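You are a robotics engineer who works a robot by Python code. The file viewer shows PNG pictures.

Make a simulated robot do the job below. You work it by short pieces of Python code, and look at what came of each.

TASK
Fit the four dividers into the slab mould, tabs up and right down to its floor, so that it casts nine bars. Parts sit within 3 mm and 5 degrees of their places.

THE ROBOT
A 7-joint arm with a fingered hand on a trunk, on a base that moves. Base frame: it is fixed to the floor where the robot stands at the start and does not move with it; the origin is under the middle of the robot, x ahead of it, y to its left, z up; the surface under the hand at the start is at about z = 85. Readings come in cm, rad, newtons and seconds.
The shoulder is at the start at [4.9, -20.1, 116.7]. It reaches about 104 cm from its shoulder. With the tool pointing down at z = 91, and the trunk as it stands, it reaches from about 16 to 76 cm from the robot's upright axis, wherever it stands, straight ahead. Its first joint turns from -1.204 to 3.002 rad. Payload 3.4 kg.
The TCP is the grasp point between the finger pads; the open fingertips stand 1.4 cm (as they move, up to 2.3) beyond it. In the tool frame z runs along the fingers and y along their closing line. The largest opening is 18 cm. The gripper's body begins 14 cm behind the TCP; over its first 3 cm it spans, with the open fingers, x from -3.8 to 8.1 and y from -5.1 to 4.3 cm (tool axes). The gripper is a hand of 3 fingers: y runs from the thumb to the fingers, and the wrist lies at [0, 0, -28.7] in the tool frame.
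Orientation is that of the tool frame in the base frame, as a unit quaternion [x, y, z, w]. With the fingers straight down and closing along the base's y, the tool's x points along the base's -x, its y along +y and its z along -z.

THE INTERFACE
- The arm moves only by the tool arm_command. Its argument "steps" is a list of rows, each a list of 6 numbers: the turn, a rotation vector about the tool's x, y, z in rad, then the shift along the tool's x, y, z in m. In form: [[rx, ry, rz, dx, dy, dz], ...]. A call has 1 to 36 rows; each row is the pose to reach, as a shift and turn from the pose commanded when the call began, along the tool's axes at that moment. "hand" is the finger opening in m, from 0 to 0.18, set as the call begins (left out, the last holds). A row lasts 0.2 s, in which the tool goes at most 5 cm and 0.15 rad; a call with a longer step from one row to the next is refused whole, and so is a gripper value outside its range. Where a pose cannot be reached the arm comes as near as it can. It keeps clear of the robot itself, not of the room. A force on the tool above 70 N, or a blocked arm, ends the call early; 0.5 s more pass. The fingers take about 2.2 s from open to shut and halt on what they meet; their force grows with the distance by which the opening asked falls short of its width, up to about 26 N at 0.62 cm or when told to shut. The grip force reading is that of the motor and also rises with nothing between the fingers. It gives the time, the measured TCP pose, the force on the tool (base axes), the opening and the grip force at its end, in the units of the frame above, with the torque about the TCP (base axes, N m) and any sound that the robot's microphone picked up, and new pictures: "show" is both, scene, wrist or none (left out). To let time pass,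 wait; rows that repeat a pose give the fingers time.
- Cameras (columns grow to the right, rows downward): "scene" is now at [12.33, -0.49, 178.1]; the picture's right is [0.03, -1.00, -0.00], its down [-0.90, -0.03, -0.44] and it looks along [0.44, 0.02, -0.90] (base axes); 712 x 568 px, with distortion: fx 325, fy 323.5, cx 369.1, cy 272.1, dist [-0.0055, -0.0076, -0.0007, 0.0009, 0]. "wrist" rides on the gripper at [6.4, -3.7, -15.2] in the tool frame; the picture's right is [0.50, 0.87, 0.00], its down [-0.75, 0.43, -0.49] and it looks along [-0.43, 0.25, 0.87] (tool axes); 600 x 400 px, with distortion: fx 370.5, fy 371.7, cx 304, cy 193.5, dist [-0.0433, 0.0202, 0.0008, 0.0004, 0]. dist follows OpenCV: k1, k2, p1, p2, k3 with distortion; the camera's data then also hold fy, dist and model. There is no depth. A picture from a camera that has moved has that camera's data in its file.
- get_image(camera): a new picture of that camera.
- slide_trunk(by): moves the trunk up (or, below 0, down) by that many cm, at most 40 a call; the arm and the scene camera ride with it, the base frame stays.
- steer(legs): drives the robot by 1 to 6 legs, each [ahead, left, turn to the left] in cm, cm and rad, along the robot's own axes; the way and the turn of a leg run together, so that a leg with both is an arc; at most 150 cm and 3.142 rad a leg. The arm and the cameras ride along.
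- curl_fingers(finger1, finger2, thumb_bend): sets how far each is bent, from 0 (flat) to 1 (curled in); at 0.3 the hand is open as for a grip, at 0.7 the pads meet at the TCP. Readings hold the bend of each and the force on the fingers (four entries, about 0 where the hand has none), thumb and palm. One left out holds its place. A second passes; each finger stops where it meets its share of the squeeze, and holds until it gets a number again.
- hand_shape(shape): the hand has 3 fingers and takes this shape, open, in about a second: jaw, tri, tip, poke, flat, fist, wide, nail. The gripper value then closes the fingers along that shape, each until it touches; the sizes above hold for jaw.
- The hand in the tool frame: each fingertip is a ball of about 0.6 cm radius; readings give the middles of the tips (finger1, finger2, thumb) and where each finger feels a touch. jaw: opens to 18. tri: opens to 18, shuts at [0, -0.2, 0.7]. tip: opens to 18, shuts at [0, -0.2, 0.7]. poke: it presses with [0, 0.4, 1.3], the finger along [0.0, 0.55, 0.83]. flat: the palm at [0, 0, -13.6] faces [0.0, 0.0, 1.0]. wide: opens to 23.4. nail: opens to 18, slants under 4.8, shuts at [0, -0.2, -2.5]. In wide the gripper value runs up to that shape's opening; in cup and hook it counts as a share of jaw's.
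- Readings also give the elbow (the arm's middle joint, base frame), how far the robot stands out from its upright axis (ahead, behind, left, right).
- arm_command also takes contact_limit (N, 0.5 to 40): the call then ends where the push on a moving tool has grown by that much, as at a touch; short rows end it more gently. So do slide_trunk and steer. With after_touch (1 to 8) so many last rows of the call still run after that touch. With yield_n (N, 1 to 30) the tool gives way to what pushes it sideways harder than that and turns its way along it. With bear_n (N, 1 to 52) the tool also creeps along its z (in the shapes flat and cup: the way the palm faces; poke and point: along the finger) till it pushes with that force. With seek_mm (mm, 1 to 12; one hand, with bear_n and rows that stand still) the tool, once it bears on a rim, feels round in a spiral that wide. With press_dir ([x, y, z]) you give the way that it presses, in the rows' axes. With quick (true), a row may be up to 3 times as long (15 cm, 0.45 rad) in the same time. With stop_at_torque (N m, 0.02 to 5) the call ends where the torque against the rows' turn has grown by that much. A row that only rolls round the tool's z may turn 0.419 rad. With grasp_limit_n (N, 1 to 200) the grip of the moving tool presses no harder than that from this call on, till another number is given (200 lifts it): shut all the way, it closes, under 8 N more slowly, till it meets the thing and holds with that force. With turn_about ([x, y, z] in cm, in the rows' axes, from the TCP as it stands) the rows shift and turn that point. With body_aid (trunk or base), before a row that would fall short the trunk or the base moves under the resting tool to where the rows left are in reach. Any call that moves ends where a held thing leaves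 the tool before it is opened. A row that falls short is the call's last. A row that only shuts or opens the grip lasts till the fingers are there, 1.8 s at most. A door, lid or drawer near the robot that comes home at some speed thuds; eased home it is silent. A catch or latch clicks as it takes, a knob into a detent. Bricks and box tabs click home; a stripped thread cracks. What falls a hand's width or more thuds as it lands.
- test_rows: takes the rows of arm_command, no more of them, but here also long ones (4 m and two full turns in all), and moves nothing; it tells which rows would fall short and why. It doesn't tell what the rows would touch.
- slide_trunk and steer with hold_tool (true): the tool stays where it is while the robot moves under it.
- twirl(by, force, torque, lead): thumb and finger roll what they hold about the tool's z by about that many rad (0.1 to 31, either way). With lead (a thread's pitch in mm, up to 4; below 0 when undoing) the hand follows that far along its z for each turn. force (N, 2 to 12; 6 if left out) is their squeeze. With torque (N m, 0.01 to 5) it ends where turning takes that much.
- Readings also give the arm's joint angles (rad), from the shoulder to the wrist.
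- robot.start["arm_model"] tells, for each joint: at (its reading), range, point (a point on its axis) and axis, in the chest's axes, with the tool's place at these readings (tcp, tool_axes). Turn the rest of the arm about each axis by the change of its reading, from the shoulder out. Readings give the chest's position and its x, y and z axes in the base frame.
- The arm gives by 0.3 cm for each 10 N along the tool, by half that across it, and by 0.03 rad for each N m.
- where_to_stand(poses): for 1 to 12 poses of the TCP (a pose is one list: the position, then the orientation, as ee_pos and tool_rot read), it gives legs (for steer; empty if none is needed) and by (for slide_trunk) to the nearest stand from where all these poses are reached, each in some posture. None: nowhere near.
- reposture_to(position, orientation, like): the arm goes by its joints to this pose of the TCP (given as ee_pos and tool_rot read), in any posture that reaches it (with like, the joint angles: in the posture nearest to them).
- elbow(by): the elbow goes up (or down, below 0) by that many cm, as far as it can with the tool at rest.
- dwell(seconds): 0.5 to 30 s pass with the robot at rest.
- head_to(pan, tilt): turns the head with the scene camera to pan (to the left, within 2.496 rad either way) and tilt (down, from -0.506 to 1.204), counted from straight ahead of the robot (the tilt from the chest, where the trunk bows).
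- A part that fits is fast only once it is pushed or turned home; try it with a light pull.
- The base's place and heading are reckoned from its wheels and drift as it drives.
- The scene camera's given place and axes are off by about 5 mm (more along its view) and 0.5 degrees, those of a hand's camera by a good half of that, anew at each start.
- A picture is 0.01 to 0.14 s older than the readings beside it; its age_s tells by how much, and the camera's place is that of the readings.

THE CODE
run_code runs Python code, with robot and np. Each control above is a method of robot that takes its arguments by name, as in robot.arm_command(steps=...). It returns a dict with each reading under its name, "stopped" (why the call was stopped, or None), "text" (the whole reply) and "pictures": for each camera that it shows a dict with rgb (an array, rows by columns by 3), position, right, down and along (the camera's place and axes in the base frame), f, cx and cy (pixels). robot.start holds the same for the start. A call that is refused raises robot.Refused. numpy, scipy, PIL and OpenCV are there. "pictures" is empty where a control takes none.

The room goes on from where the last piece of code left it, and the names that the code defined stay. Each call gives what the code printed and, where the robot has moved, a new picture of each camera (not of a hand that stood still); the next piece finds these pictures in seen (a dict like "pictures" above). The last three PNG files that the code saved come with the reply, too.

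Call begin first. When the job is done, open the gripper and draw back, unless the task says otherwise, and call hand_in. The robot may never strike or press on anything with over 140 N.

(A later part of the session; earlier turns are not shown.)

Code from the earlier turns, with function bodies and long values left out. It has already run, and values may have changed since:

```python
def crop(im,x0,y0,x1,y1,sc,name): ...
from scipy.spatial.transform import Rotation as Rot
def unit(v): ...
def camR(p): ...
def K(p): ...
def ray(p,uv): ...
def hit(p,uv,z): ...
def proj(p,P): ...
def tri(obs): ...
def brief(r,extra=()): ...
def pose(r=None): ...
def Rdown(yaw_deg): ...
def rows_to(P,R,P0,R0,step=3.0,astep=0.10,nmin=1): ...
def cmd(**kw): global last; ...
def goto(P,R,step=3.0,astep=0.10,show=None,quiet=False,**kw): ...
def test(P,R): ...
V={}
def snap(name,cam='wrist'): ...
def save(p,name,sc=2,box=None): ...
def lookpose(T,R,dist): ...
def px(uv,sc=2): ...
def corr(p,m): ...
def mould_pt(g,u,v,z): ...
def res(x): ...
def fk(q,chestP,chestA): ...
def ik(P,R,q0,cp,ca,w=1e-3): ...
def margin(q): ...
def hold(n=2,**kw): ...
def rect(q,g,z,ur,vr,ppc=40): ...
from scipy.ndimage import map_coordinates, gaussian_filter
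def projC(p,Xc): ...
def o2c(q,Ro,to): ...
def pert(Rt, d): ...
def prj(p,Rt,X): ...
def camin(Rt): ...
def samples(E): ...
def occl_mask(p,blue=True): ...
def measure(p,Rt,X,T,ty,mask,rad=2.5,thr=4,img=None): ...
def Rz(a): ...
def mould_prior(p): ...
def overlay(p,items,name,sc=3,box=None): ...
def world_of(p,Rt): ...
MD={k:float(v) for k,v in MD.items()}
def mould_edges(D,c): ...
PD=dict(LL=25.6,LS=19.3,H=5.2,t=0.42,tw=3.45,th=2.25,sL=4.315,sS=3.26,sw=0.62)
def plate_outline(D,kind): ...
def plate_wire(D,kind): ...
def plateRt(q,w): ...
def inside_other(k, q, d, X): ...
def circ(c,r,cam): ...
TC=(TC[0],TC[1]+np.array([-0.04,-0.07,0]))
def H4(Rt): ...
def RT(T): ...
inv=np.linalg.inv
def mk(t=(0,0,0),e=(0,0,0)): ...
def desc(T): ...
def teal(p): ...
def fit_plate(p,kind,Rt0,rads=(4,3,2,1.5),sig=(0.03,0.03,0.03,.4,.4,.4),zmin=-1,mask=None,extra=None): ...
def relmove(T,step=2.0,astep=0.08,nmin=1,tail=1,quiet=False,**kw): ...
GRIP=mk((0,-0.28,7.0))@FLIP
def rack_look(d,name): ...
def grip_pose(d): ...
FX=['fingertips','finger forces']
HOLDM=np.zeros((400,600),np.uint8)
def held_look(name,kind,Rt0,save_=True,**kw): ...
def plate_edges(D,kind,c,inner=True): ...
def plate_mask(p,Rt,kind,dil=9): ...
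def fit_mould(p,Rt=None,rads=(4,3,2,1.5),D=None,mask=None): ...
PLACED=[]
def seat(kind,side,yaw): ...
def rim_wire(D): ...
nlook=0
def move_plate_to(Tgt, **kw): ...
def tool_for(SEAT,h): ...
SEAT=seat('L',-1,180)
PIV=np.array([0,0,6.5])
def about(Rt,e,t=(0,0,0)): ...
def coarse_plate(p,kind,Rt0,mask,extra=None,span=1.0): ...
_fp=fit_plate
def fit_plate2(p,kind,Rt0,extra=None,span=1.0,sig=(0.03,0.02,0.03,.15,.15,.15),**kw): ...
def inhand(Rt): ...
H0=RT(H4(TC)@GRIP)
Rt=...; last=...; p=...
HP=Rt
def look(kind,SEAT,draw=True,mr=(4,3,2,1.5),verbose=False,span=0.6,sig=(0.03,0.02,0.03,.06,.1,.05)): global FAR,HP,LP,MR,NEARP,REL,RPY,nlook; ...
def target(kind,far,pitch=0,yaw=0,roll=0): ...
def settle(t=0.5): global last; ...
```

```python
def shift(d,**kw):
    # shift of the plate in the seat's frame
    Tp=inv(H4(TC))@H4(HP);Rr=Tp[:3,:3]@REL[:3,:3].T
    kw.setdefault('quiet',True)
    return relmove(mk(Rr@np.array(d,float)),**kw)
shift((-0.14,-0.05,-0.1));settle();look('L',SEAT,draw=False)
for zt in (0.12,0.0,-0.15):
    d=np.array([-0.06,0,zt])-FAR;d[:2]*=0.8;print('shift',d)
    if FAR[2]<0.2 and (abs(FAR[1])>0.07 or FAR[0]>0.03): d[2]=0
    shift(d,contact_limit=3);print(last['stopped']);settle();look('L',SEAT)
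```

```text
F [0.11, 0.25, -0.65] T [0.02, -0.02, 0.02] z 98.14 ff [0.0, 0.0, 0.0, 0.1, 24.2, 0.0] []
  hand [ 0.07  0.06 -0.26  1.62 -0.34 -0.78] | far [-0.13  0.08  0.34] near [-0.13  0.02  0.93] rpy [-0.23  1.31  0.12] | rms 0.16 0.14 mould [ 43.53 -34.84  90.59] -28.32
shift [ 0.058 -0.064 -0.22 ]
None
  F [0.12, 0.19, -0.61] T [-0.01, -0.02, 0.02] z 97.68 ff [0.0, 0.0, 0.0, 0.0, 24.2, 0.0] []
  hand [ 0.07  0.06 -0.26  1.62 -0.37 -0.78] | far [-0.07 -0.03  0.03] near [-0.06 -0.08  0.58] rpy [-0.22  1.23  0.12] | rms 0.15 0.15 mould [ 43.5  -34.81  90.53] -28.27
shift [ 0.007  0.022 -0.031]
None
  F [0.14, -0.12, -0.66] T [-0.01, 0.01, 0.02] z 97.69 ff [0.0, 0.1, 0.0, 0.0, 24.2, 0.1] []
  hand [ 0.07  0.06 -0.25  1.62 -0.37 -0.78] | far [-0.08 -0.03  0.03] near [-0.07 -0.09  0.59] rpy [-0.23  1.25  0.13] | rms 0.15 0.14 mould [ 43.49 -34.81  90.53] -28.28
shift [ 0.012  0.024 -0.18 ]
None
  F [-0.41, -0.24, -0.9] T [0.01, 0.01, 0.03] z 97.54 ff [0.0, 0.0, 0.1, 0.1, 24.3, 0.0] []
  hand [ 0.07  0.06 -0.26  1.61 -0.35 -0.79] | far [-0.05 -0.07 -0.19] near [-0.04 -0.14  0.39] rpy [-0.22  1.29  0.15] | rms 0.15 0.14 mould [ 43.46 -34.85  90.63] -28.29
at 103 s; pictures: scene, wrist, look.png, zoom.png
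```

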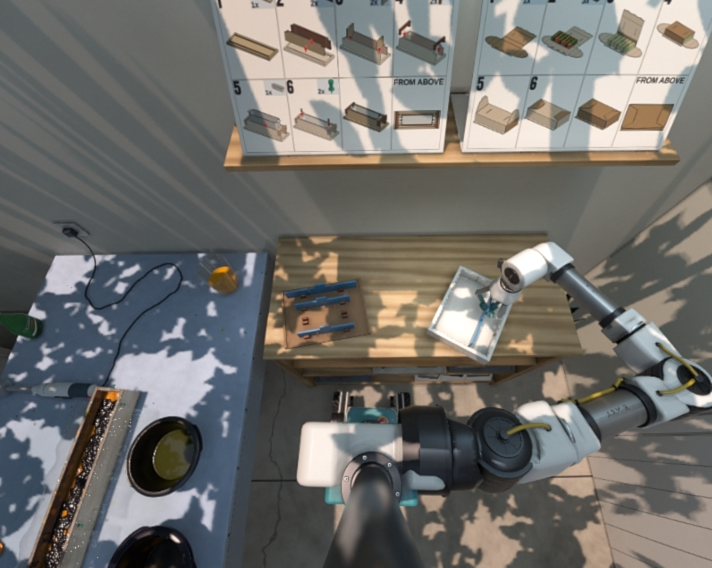

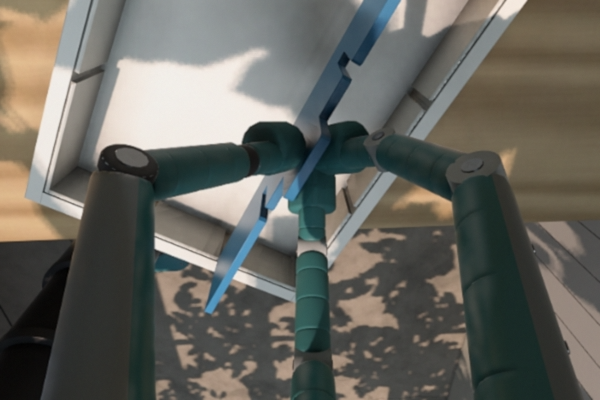

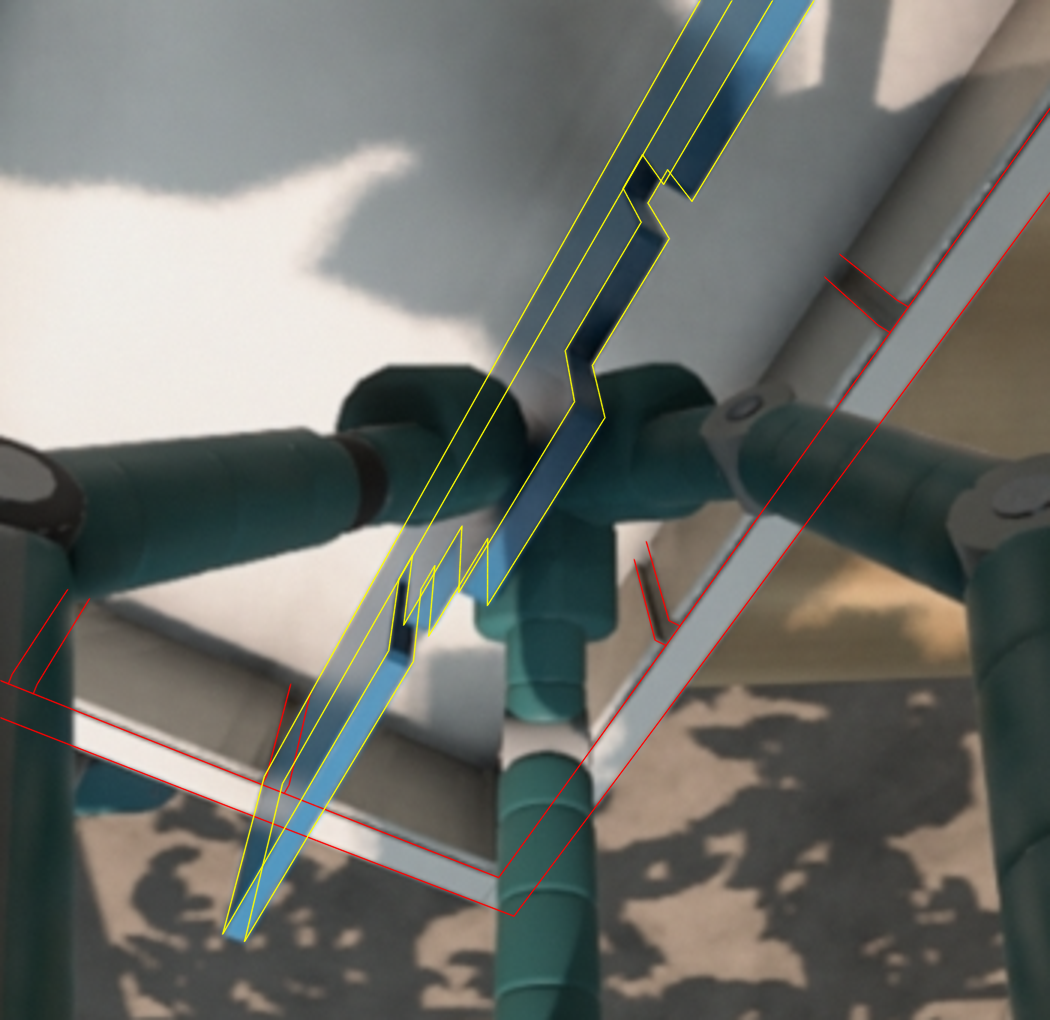

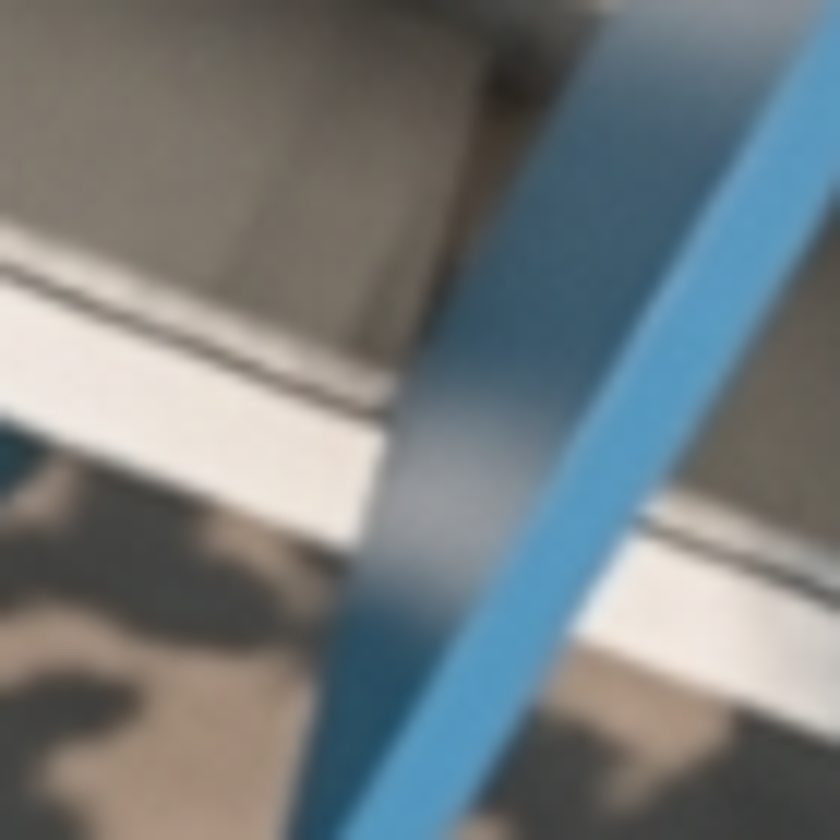

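```python
def servo_step(kind,dz,xt=0.0,gain=0.8,draw=False,wn=0.5,lim=3):
    d=np.array([(xt-(FAR[0]*(1-wn)+NEARP[0]*wn))*gain,-(FAR[1]*(1-wn)+NEARP[1]*wn)*gain,dz]);print('shift',np.round(d,2))
    r=shift(d,contact_limit=lim,step=0.3)
    if r['stopped']: print('STOP',r['stopped'])
    settle();look(kind,SEAT,draw=draw);return r['stopped']
servo_step('L',-0.12,gain=1.0)
servo_step('L',-0.12)
servo_step('L',-0.15,draw=True)
```

```text
shift [ 0.04  0.11 -0.12]
  F [-0.16, 0.06, -0.37] T [-0.03, -0.05, -0.01] z 97.42 ff [0.0, 0.1, 0.1, 0.0, 24.2, 0.0] []
  hand [ 0.07  0.06 -0.26  1.63 -0.32 -0.8 ] | far [-0.05  0.1  -0.28] near [-0.04  0.03  0.29] rpy [-0.24  1.28  0.15] | rms 0.15 0.14 mould [ 43.39 -34.97  90.69] -28.3
shift [ 0.04 -0.05 -0.12]
  F [-0.06, -0.04, -0.5] T [-0.01, -0.02, -0.01] z 97.29 ff [0.0, 0.0, 0.0, 0.0, 24.2, 0.0] []
  hand [ 0.07  0.06 -0.26  1.62 -0.33 -0.8 ] | far [-0.    0.04 -0.35] near [ 0.   -0.03  0.23] rpy [-0.22  1.28  0.14] | rms 0.16 0.14 mould [ 43.46 -34.95  90.67] -28.18
shift [ 0.   -0.   -0.15]
  F [0.28, 0.14, -0.72] T [0.01, 0.03, 0.0] z 97.24 ff [0.0, 0.0, 0.0, 0.0, 24.3, 0.0] []
  hand [ 0.07  0.06 -0.26  1.61 -0.34 -0.81] | far [ 0.03 -0.03 -0.51] near [ 0.04 -0.1   0.06] rpy [-0.21  1.26  0.16] | rms 0.15 0.14 mould [ 43.51 -34.88  90.66] -28.22
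at 106 s; pictures: scene, wrist, look.png, zoom.png
```

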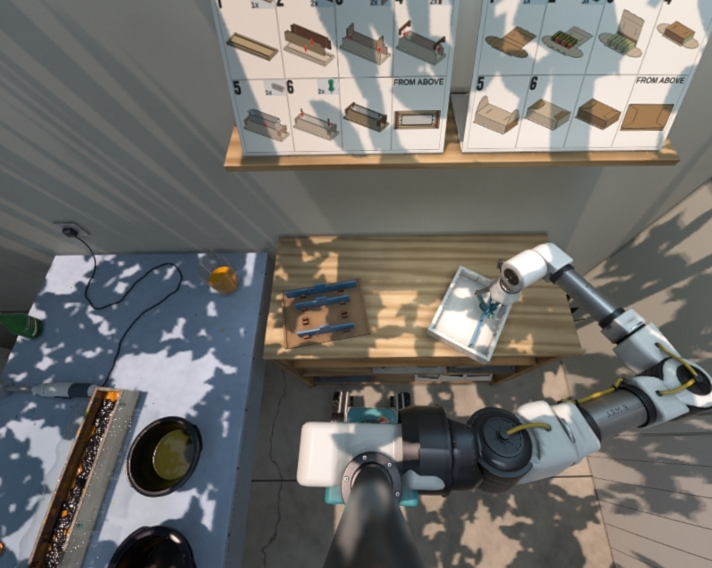

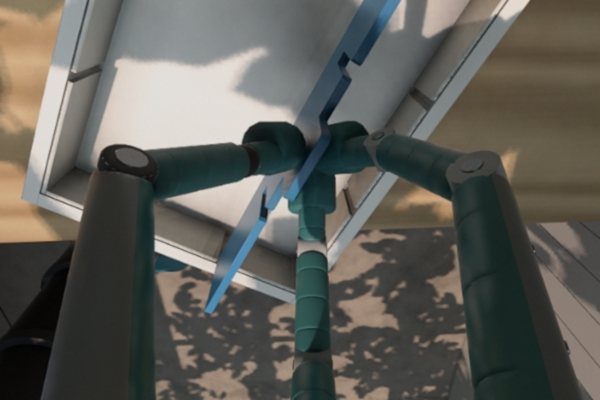

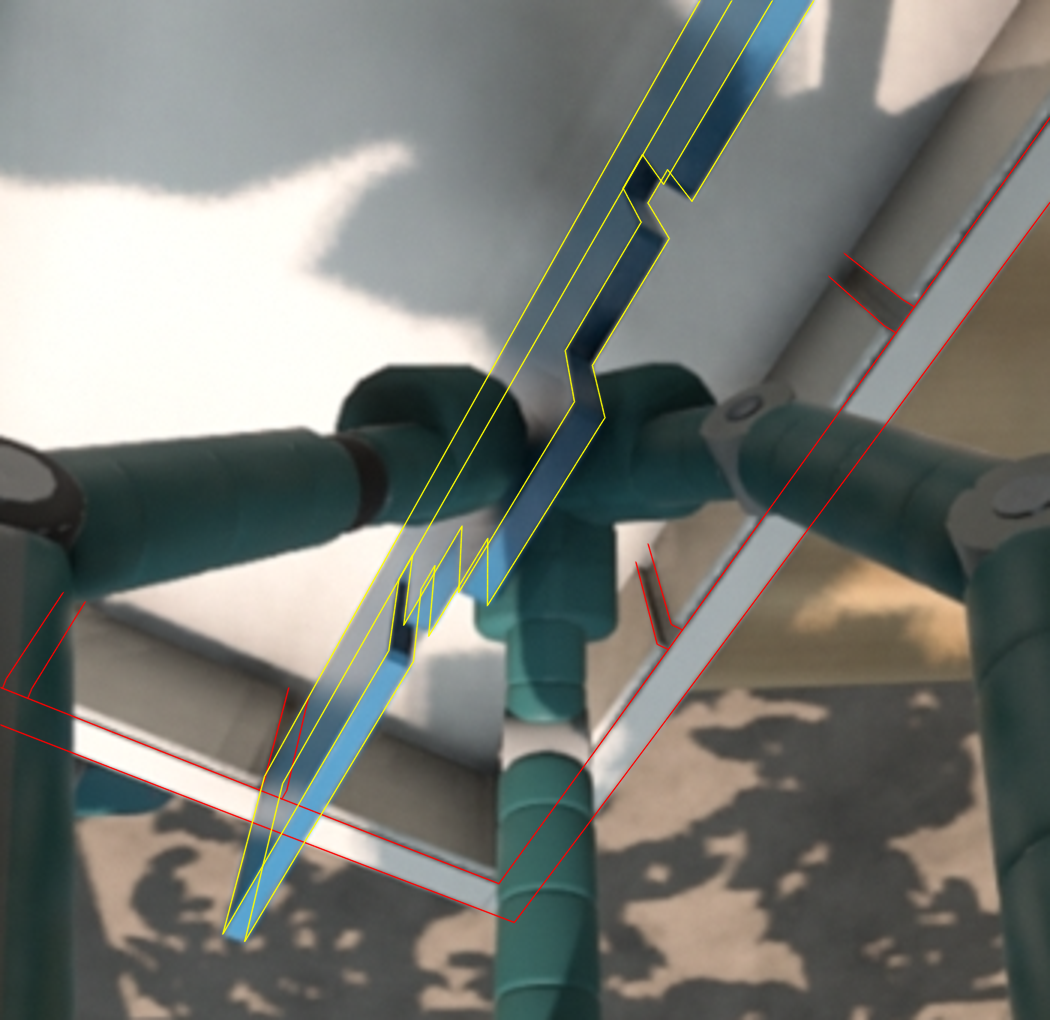

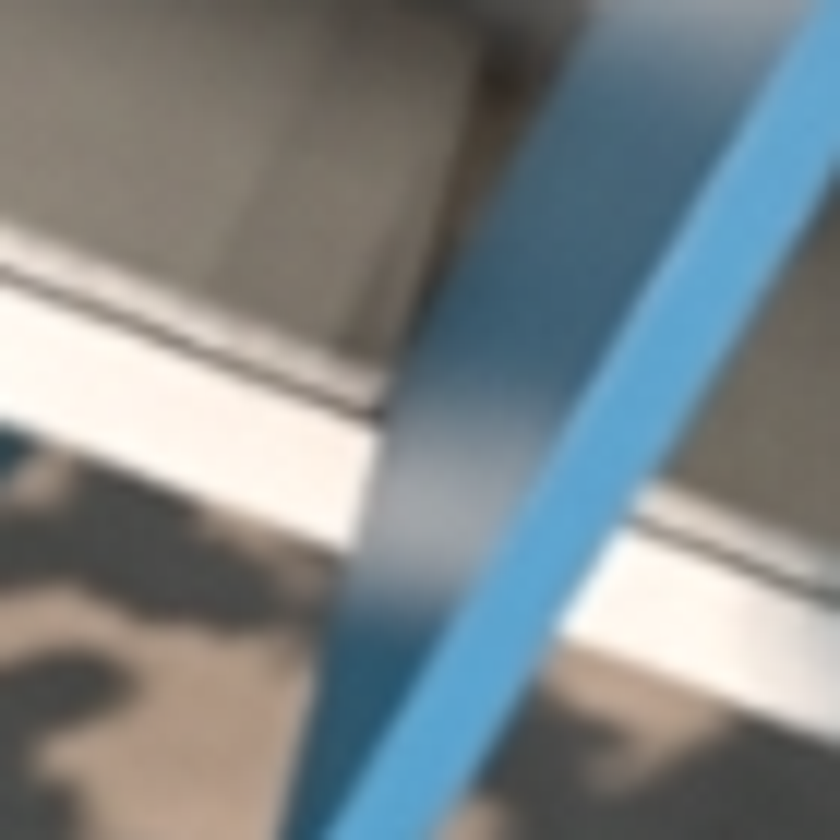

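```python
servo_step('L',-0.1,wn=0.7)
servo_step('L',-0.15,wn=0.7)
servo_step('L',-0.2,draw=True)
```

```text
shift [-0.03  0.06 -0.1 ]
  F [0.19, -0.15, -0.79] T [0.02, -0.03, 0.03] z 97.1 ff [0.0, 0.1, 0.0, 0.0, 24.4, 0.1] []
  hand [ 0.07  0.06 -0.26  1.64 -0.35 -0.8 ] | far [-0.04  0.08 -0.57] near [-0.03  0.02  0.  ] rpy [-0.24  1.26  0.14] | rms 0.15 0.14 mould [ 43.47 -34.78  90.53] -28.37
shift [ 0.03 -0.03 -0.15]
  F [-0.12, 0.28, -0.32] T [0.01, 0.0, -0.02] z 96.88 ff [0.0, 0.0, 0.0, 0.0, 24.4, 0.0] []
  hand [ 0.08  0.06 -0.25  1.62 -0.37 -0.78] | far [ 0.05  0.08 -0.77] near [ 0.06  0.02 -0.2 ] rpy [-0.21  1.26  0.12] | rms 0.16 0.14 mould [ 43.42 -35.08  90.67] -28.25
shift [-0.05 -0.04 -0.2 ]
  F [-0.26, -0.28, -0.86] T [0.01, 0.02, -0.01] z 96.78 ff [0.0, 0.1, 0.1, 0.0, 24.3, 0.0] []
  hand [ 0.08  0.06 -0.26  1.6  -0.36 -0.82] | far [-0.01 -0.03 -0.93] near [-0.   -0.1  -0.37] rpy [-0.22  1.25  0.16] | rms 0.16 0.15 mould [ 43.45 -34.89  90.63] -28.28
at 110 s; pictures: scene, wrist, look.png, zoom.png
```

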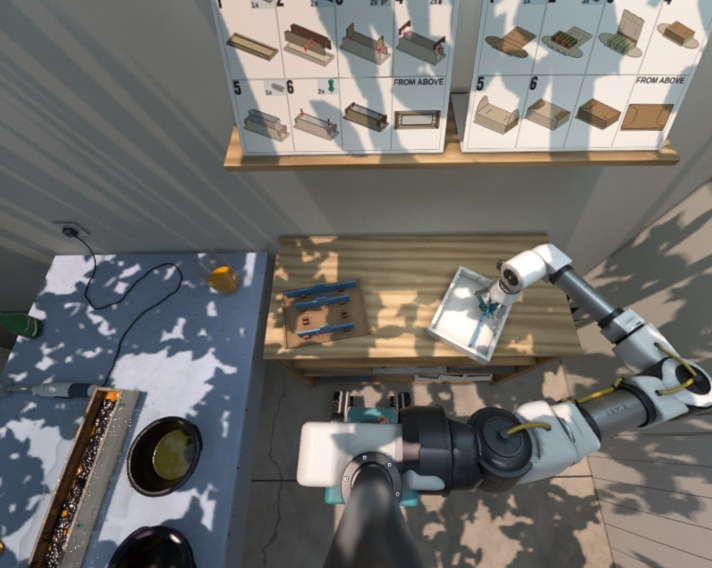

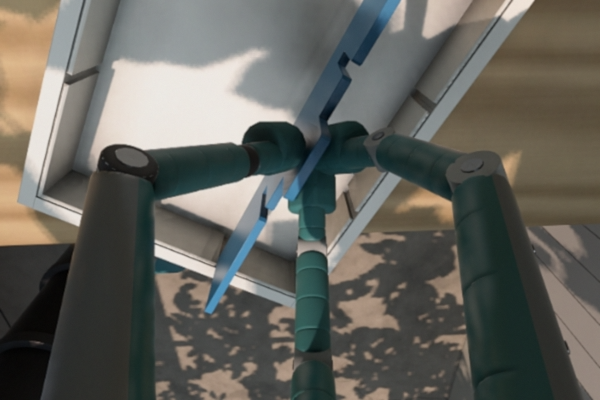

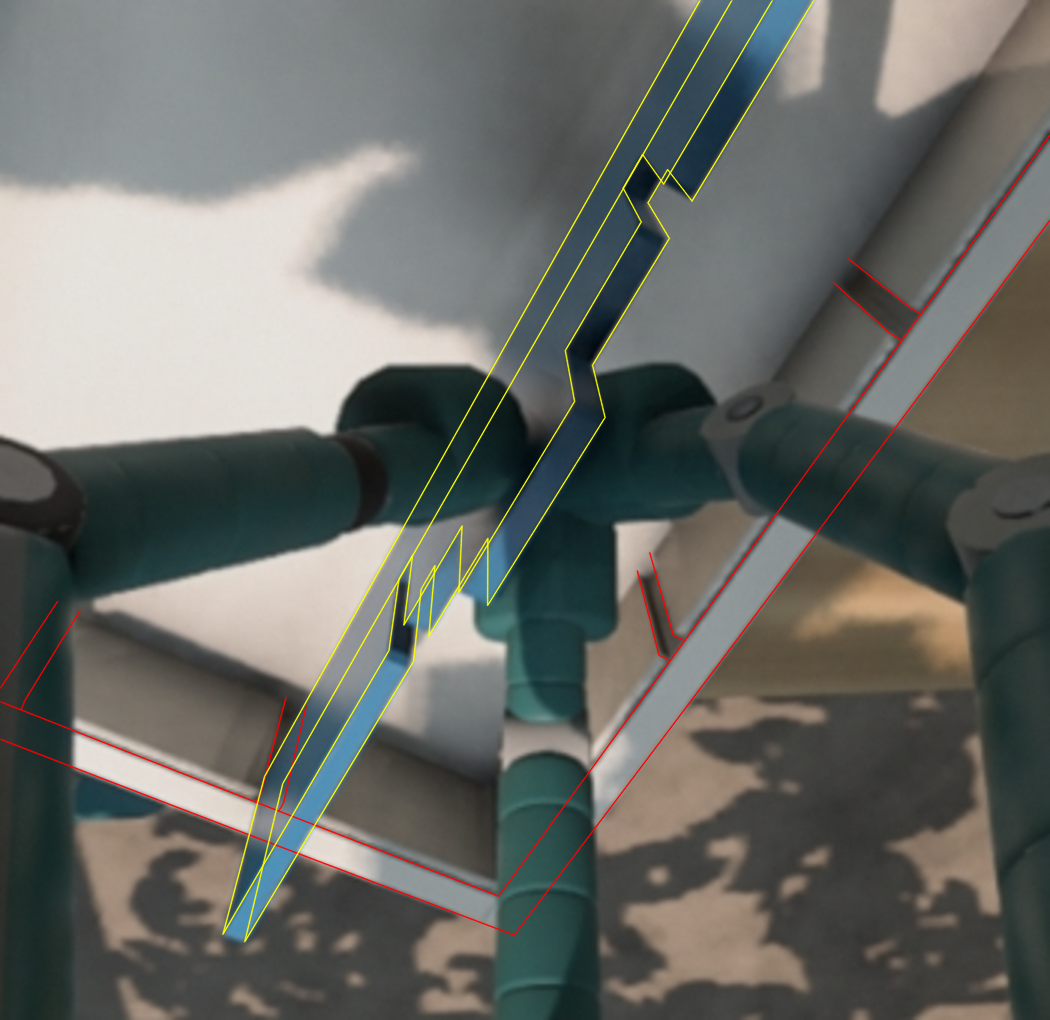

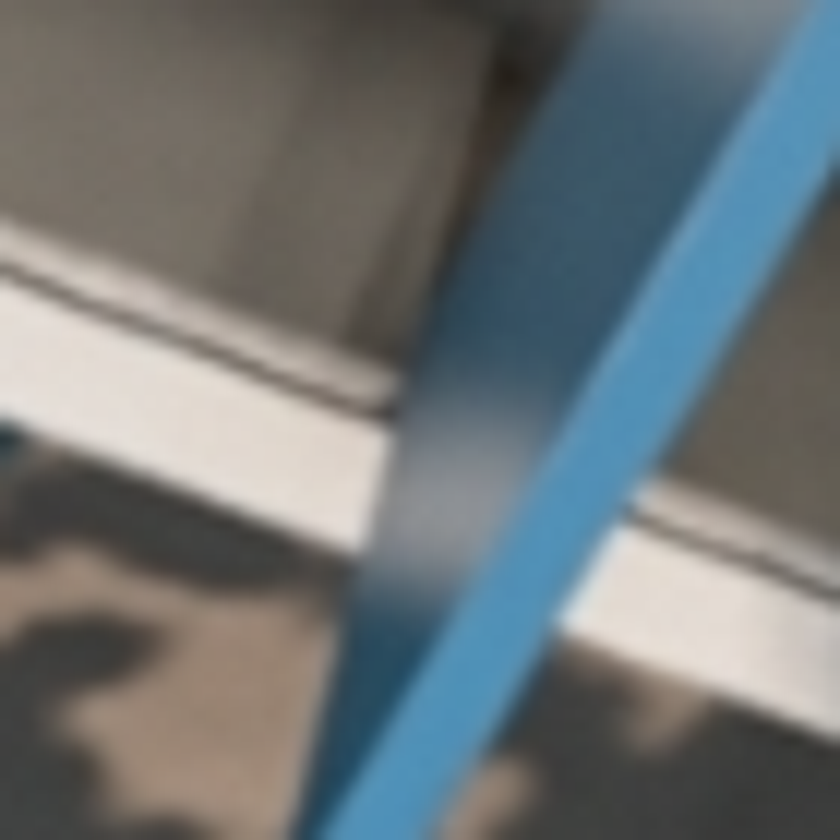

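```python
def level_move(dz,**kw):
    Tgt=mk((0,0,REL[2,3]+dz),(RPY[0],0,RPY[2]))
    return move_plate_to(Tgt,quiet=True,nmin=3,**kw)
level_move(-0.3,contact_limit=3);print(last['stopped']);settle();look('L',SEAT,draw=False)
for i in range(3):
    if servo_step('L',-0.8,gain=0.6,draw=(i==2)): break
```

```text
move [ 0.136  0.053  0.302 -0.018 -1.248 -0.03 ]
None
  F [-0.32, 0.63, -0.56] T [0.01, -0.01, 0.01] z 96.37 ff [0.1, 0.0, 0.0, 0.1, 24.3, 0.1] []
  hand [ 0.08  0.06 -0.27  1.59 -0.67 -0.63] | far [-0.01 -0.02 -0.88] near [-0.01 -0.   -1.03] rpy [-0.16 -0.32 -0.04] | rms 0.15 0.15 mould [ 43.45 -34.96  90.54] -28.24
shift [ 0.01  0.01 -0.8 ]
  F [0.2, -0.36, -0.48] T [-0.01, -0.02, 0.02] z 95.65 ff [0.0, 0.1, 0.0, 0.0, 24.3, 0.0] []
  hand [ 0.08  0.06 -0.27  1.67 -0.54 -0.69] | far [ 0.03  0.07 -1.78] near [ 0.03  0.06 -1.89] rpy [-0.24 -0.23  0.03] | rms 0.16 0.14 mould [ 43.41 -34.97  90.57] -28.22
shift [-0.02 -0.04 -0.8 ]
  F [0.29, -0.04, -0.43] T [-0.02, 0.02, 0.0] z 94.83 ff [0.0, 0.0, 0.1, 0.0, 24.3, 0.0] []
  hand [ 0.07  0.06 -0.27  1.51 -0.46 -0.58] | far [ 0.05 -0.04 -2.53] near [ 0.05 -0.02 -2.58] rpy [-0.06 -0.12 -0.06] | rms 0.15 0.14 mould [ 43.58 -34.82  90.63] -28.27
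shift [-0.03  0.02 -0.8 ]
  F [-0.1, 0.26, -0.69] T [-0.04, 0.02, 0.04] z 93.94 ff [0.1, 0.1, 0.0, 0.0, 24.3, 0.0] []
  hand [ 0.07  0.06 -0.26  1.55 -0.44 -0.64] | far [-0.01 -0.01 -3.34] near [-0.01 -0.02 -3.39] rpy [-0.09 -0.11  0.01] | rms 0.16 0.14 mould [ 43.45 -34.93  90.66] -28.27
at 116 s; pictures: scene, wrist, look.png, zoom.png
```

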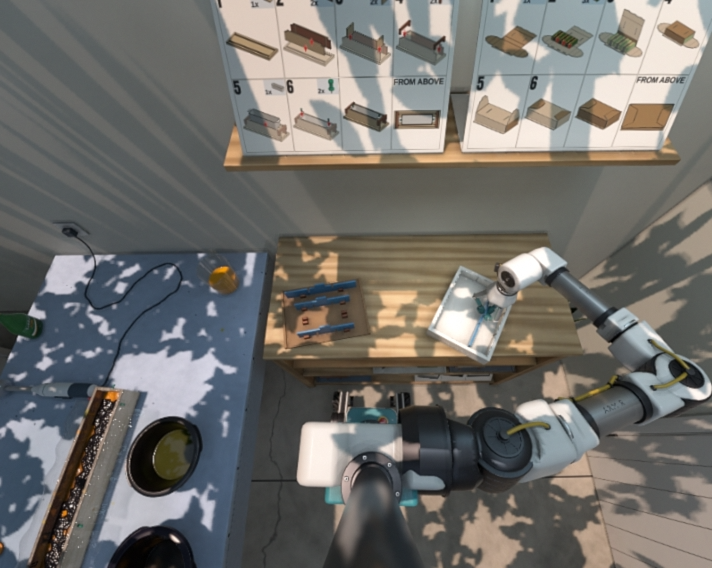

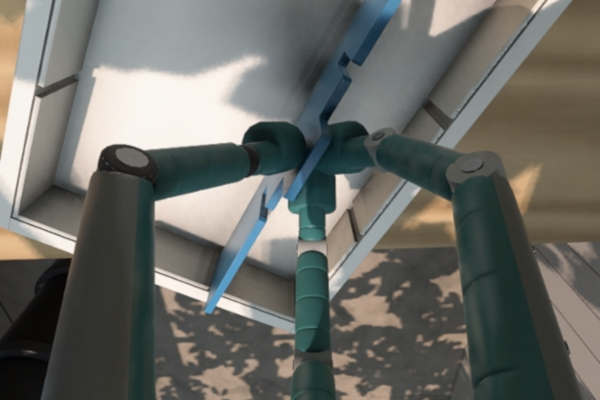

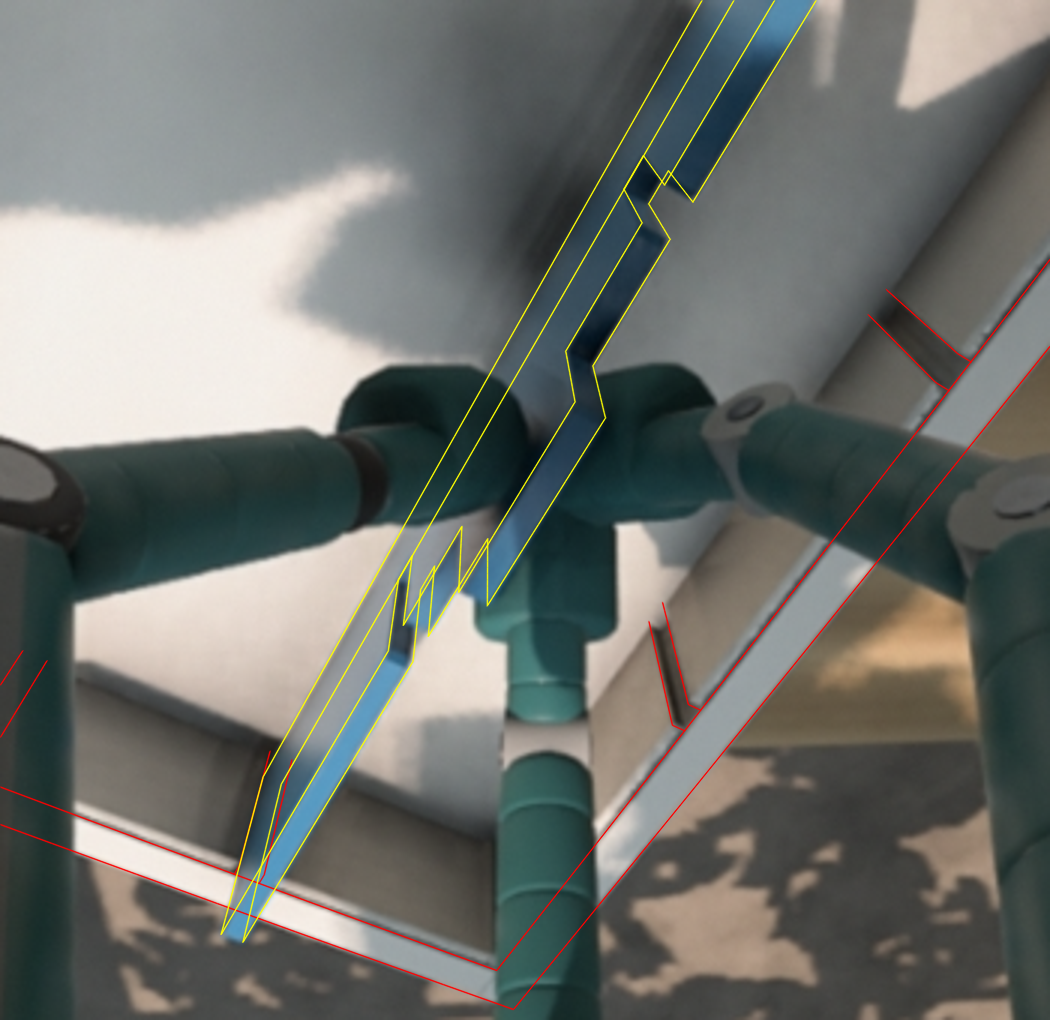

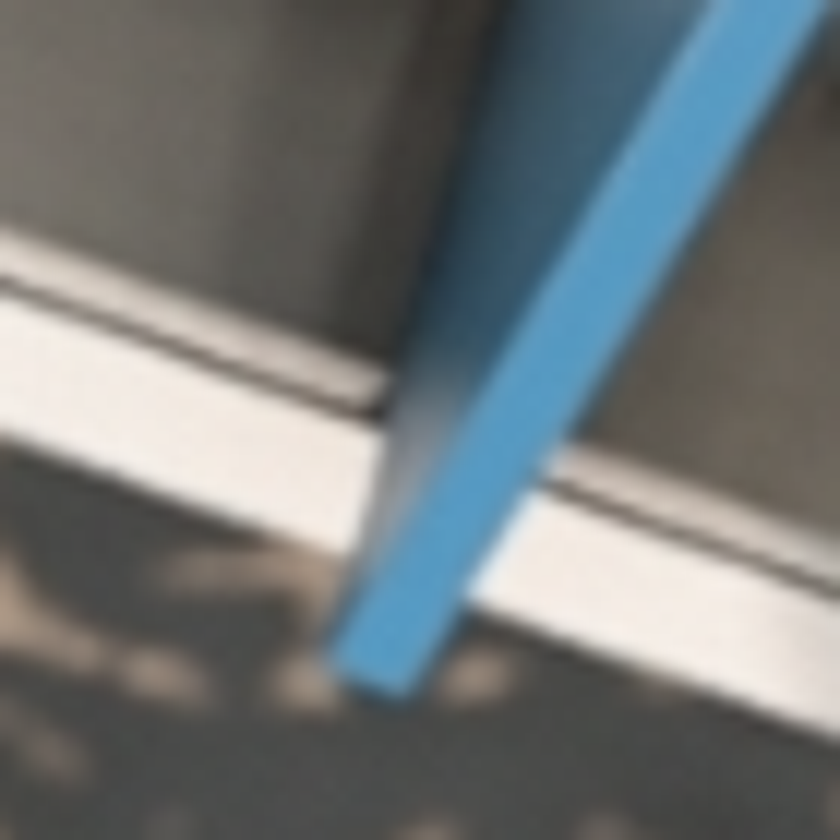

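```python
r=shift((0,0,-1.2),contact_limit=4,step=0.1);print(r['text'][:400]);settle();look('L',SEAT);
```

```text
time: 119.2
ee_pos: [41.58, -38.05, 93.3]
tool_rot: [0.968, -0.25, -0.002, 0.012]
contact_force: [0.1, -0.1, 0.7]
wrist_torque: [-0.03, 0.04, -0.01]
finger_gap: 1.01
gripper_force: 25.7
shape: jaw
bend: [0.71, 0.71, 0.67]
finger forces: [0.1, 0.0, 0.0, 0.1, 24.5, 0.0]
fingertips: [[0.34, 0.3, 0.53], [-0.32, 0.28, 0.52], [0.05, -0.84, 0.55]]
touch: [-, -, [-0.04, -0.47, 0.49]]
joint angles: [1.201,
  F [0.18, 0.0, -0.83] T [0.0, 0.0, -0.01] z 93.31 ff [0.0, 0.0, 0.0, 0.1, 24.3, 0.0] []
  hand [ 0.07  0.07 -0.25  1.67 -0.75 -0.56] | far [ 0.02  0.05 -4.15] near [ 0.02  0.08 -4.32] rpy [-0.2  -0.39 -0.06] | rms 0.16 0.12 mould [ 43.54 -34.82  90.57] -28.38
at 120 s; pictures: scene, wrist, look.png, zoom.png
```

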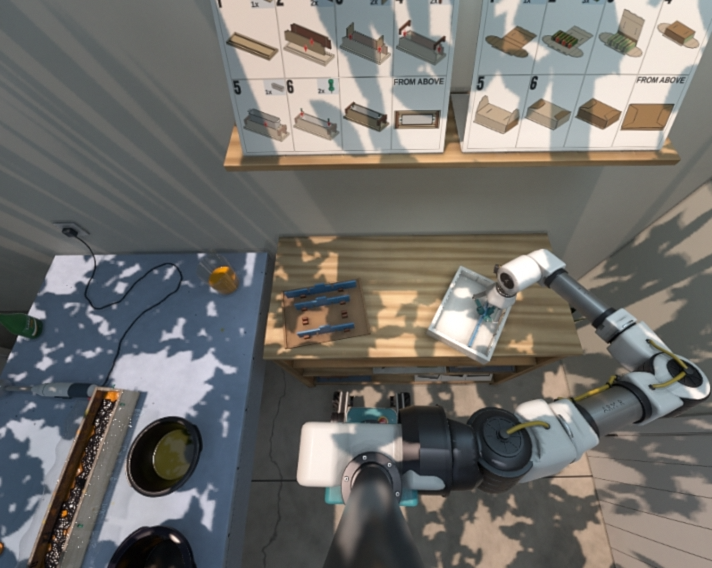

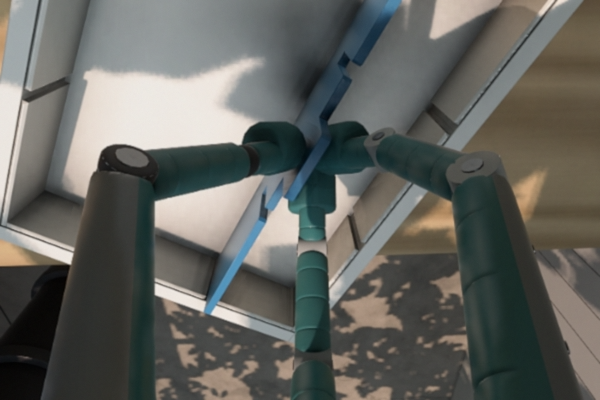

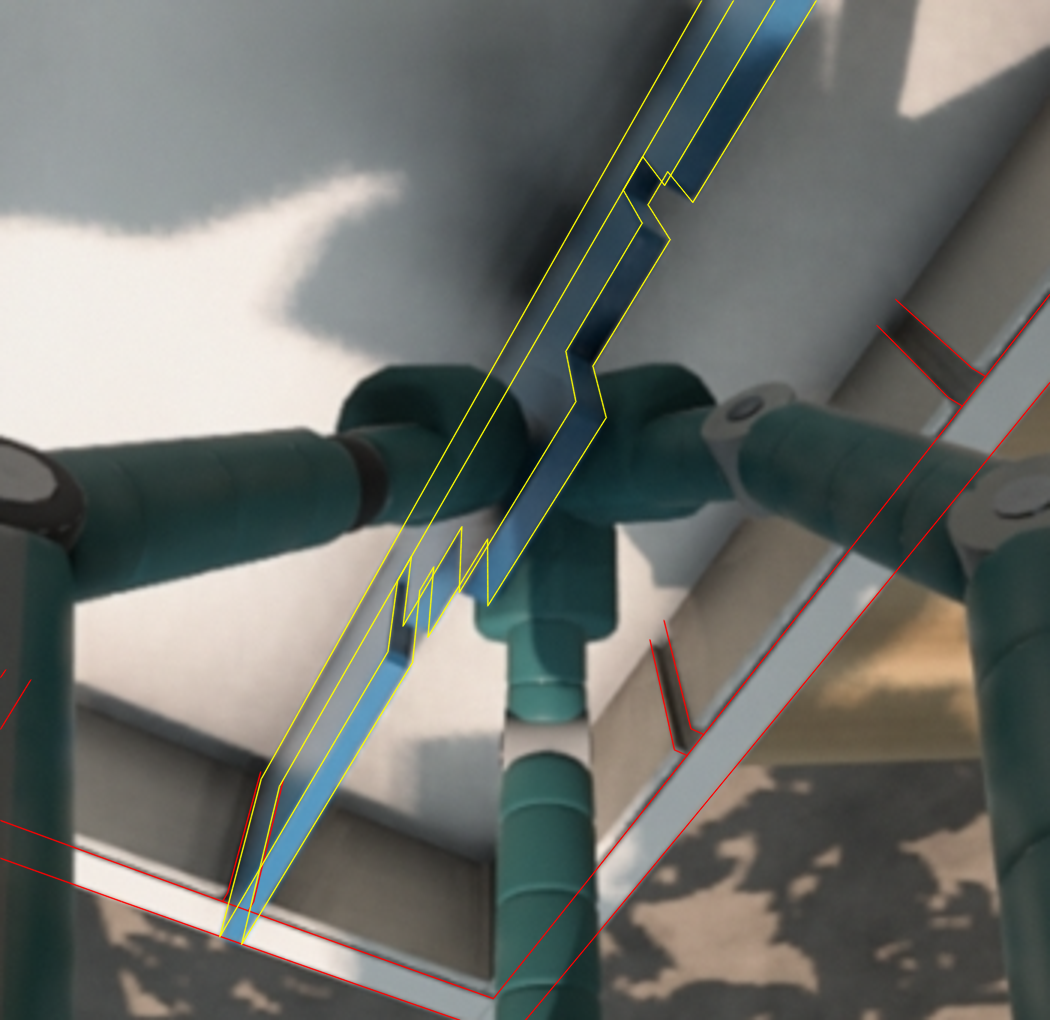

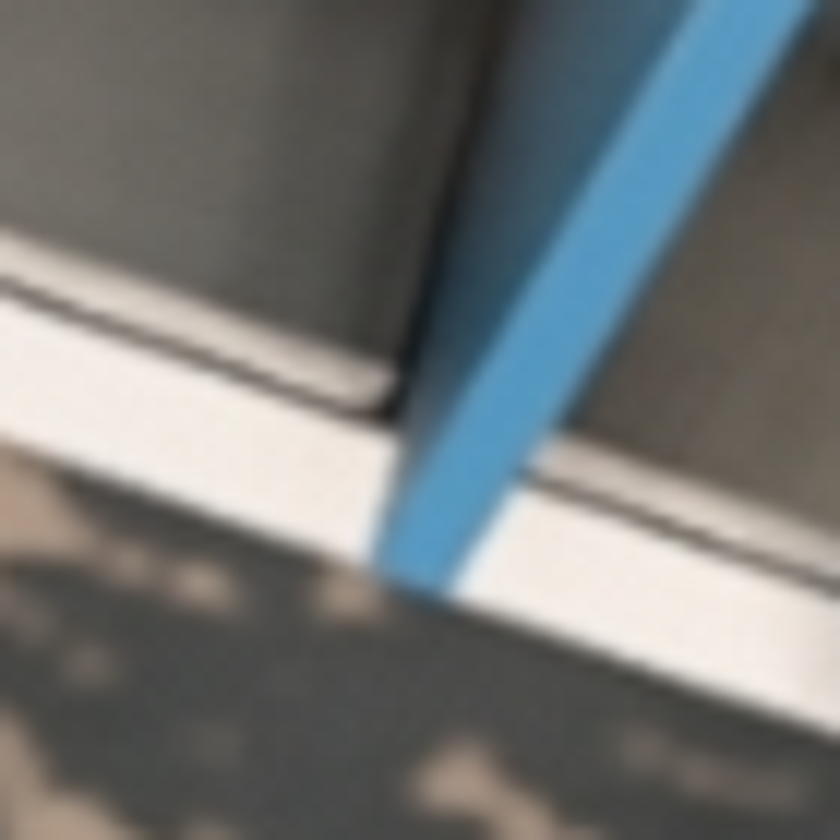

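```python
print(r['stopped'])
r=hold(8,bear_n=5);brief(r,['mean force']);look('L',SEAT,draw=False)
relmove(mk((0,0,-0.12)));settle()
r=hold(3,hand=0.032);brief(r,FX)
p=snap('rel1');save(p,'a.png',2)
relmove(mk((0,0,-7)),step=1.0)
```

```text
stopped in row 12: the force on the tool changed by as much as was asked; the commanded pose now lies on the row's line, as far along as the tool got
stopped=None | time=121.5 | ee_pos=[41.62, -38.04, 93.26] | tool_rot=[0.968, -0.251, -0.001, 0.013] | contact_force=[0.1, -0.1, 4.8] | wrist_torque=[0.0, 0.02, -0.03] | finger_gap=1.02 | gripper_force=25.5 | mean force=[-0.07, 0.17, 4.09]
  hand [ 0.07  0.07 -0.3   1.53 -0.86 -0.61] | far [ 0.01  0.05 -4.15] near [ 0.01  0.06 -4.34] rpy [-0.12 -0.42 -0.02] | rms 0.16 0.13 mould [ 43.55 -34.82  90.58] -28.38
stopped=None | time=121.9 | ee_pos=[41.6, -38.04, 93.26] | tool_rot=[0.968, -0.25, -0.001, 0.013] | contact_force=[0.4, 0.1, 2.7] | wrist_torque=[-0.02, -0.01, -0.02] | finger_gap=1.02 | gripper_force=25.7
  F [1.07, -0.08, 2.91] T [0.03, 0.0, 0.01] z 93.27 ff [0.1, 0.1, 0.0, 0.1, 25.0, 0.1] []
stopped=None | time=124.0 | ee_pos=[41.6, -38.19, 93.07] | tool_rot=[0.968, -0.25, -0.002, 0.012] | contact_force=[-0.4, 0.5, -0.4] | wrist_torque=[0.0, -0.02, 0.03] | finger_gap=3.23 | gripper_force=0.0 | fingertips=[[1.88, 1.06, 0.68], [-1.76, 1.13, 0.67], [0.03, -2.2, 0.7]] | finger forces=[0.0, 0.0, 0.0, 0.0, 0.0, 0.0]
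stopped=None | time=126.0 | ee_pos=[41.55, -38.0, 99.87] | tool_rot=[0.968, -0.251, -0.002, 0.012] | contact_force=[-0.5, -0.1, 0.2] | wrist_torque=[0.01, 0.0, -0.01] | finger_gap=3.24 | gripper_force=0.1
at 126 s; pictures: scene, wrist, a.png
```

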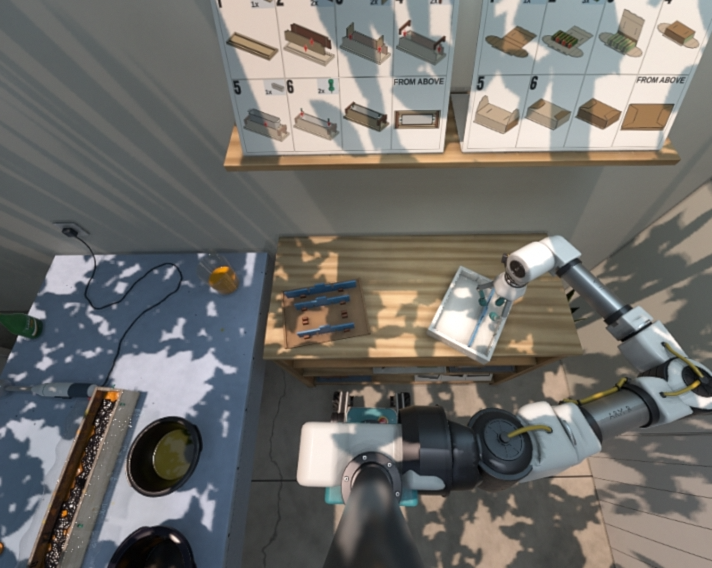

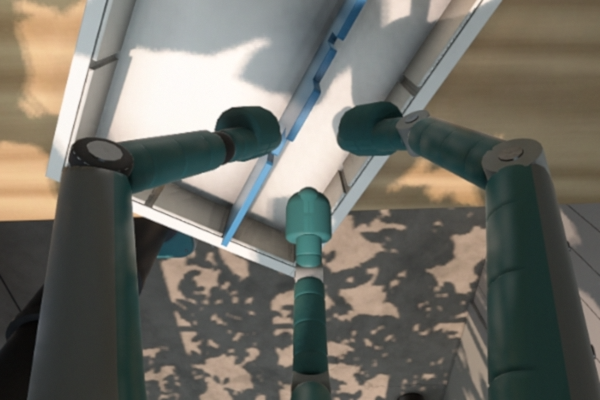

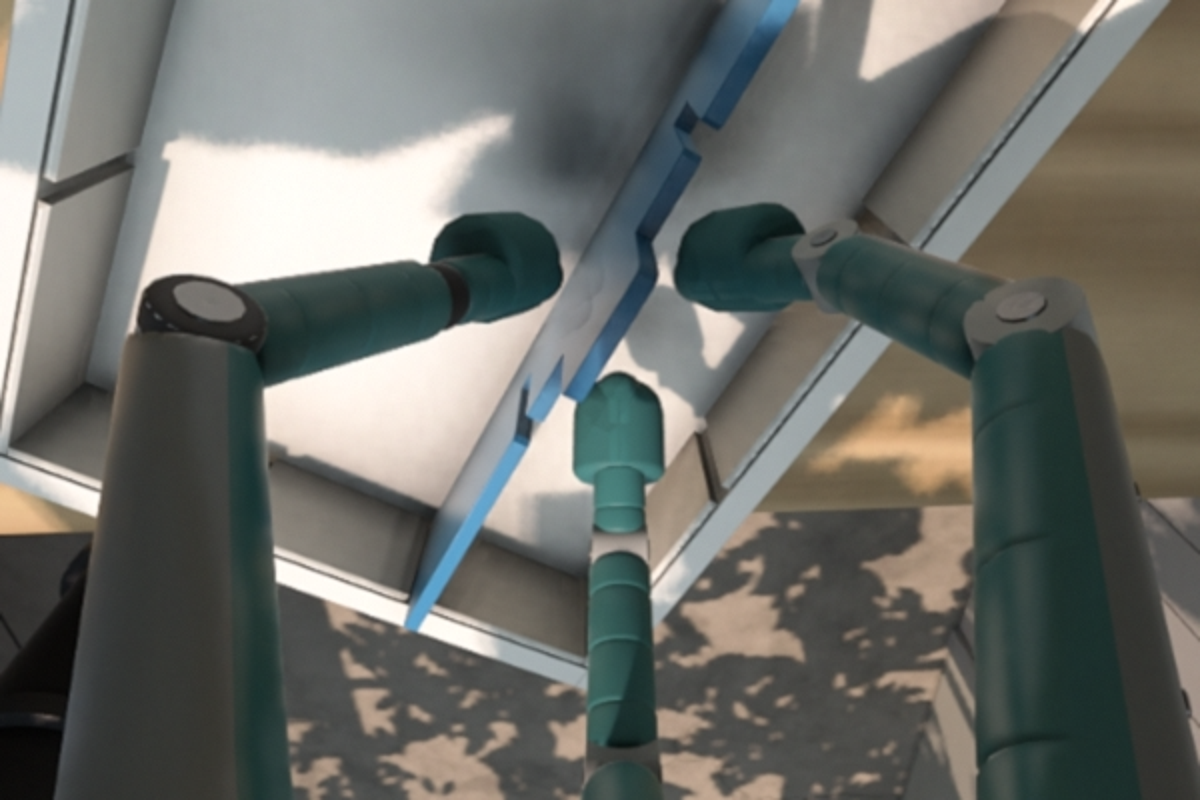

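```python
PLACED.append(('L',SEAT.copy()))
G=np.array([43.48,-34.88,np.radians(-28.29)]);ZR=90.6
def approach(d,name):
    P,R=grip_pose(d);print(P)
    goto([44,-10,100],Rdown(110),hand=0.032,quiet=True)
    goto(P+[0,0,6],R,quiet=True)
    goto(P+[0,0,2.6],R,step=1.5,quiet=True);settle()
    mv=rack_look(d,name);dd=desc(mv)
    assert np.abs(dd[:2]).max()<0.6 and abs(dd[5])<1.5
    relmove(mk((dd[0],dd[1],dd[2]-0.1),(0,0,dd[5]*0.6)),step=0.7,contact_limit=5);settle()
    return rack_look(d,name)
mv=approach('L2','g5');print(last['joint angles'],last['elbow'])
```

```text
[51.136 18.899 92.3  ]
  F [0.2, 0.13, 0.23] T [0.0, 0.01, -0.02] z 95.0 ff [0.0, 0.0, 0.0, 0.1, 0.0, 0.0] []
{'n': 151, 'rms': 0.23, 'sd': array([0.126, 0.177, 0.039, 0.025, 0.015, 0.037])} 
move to grip [-0.045  0.093  2.771  0.305  0.414  0.185]
stopped=None | time=134.1 | ee_pos=[50.98, 18.91, 92.22] | tool_rot=[0.776, -0.631, -0.001, -0.003] | contact_force=[0.3, 0.1, -0.9] | wrist_torque=[-0.01, -0.04, -0.01] | finger_gap=3.24 | gripper_force=0.1
  F [0.04, -0.06, 0.02] T [-0.01, -0.01, 0.01] z 92.2 ff [0.0, 0.0, 0.0, 0.0, 0.0, 0.0] []
{'n': 162, 'rms': 0.36, 'sd': array([0.107, 0.156, 0.037, 0.022, 0.013, 0.039])} 
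move to grip [ 0.004 -0.034  0.055  0.193  0.154  0.219]
[1.264, -0.058, -1.484, 1.075, -1.895, 1.508, 0.922] [38.51, -14.56, 124.01]
at 135 s; pictures: scene, wrist, g5.png
```

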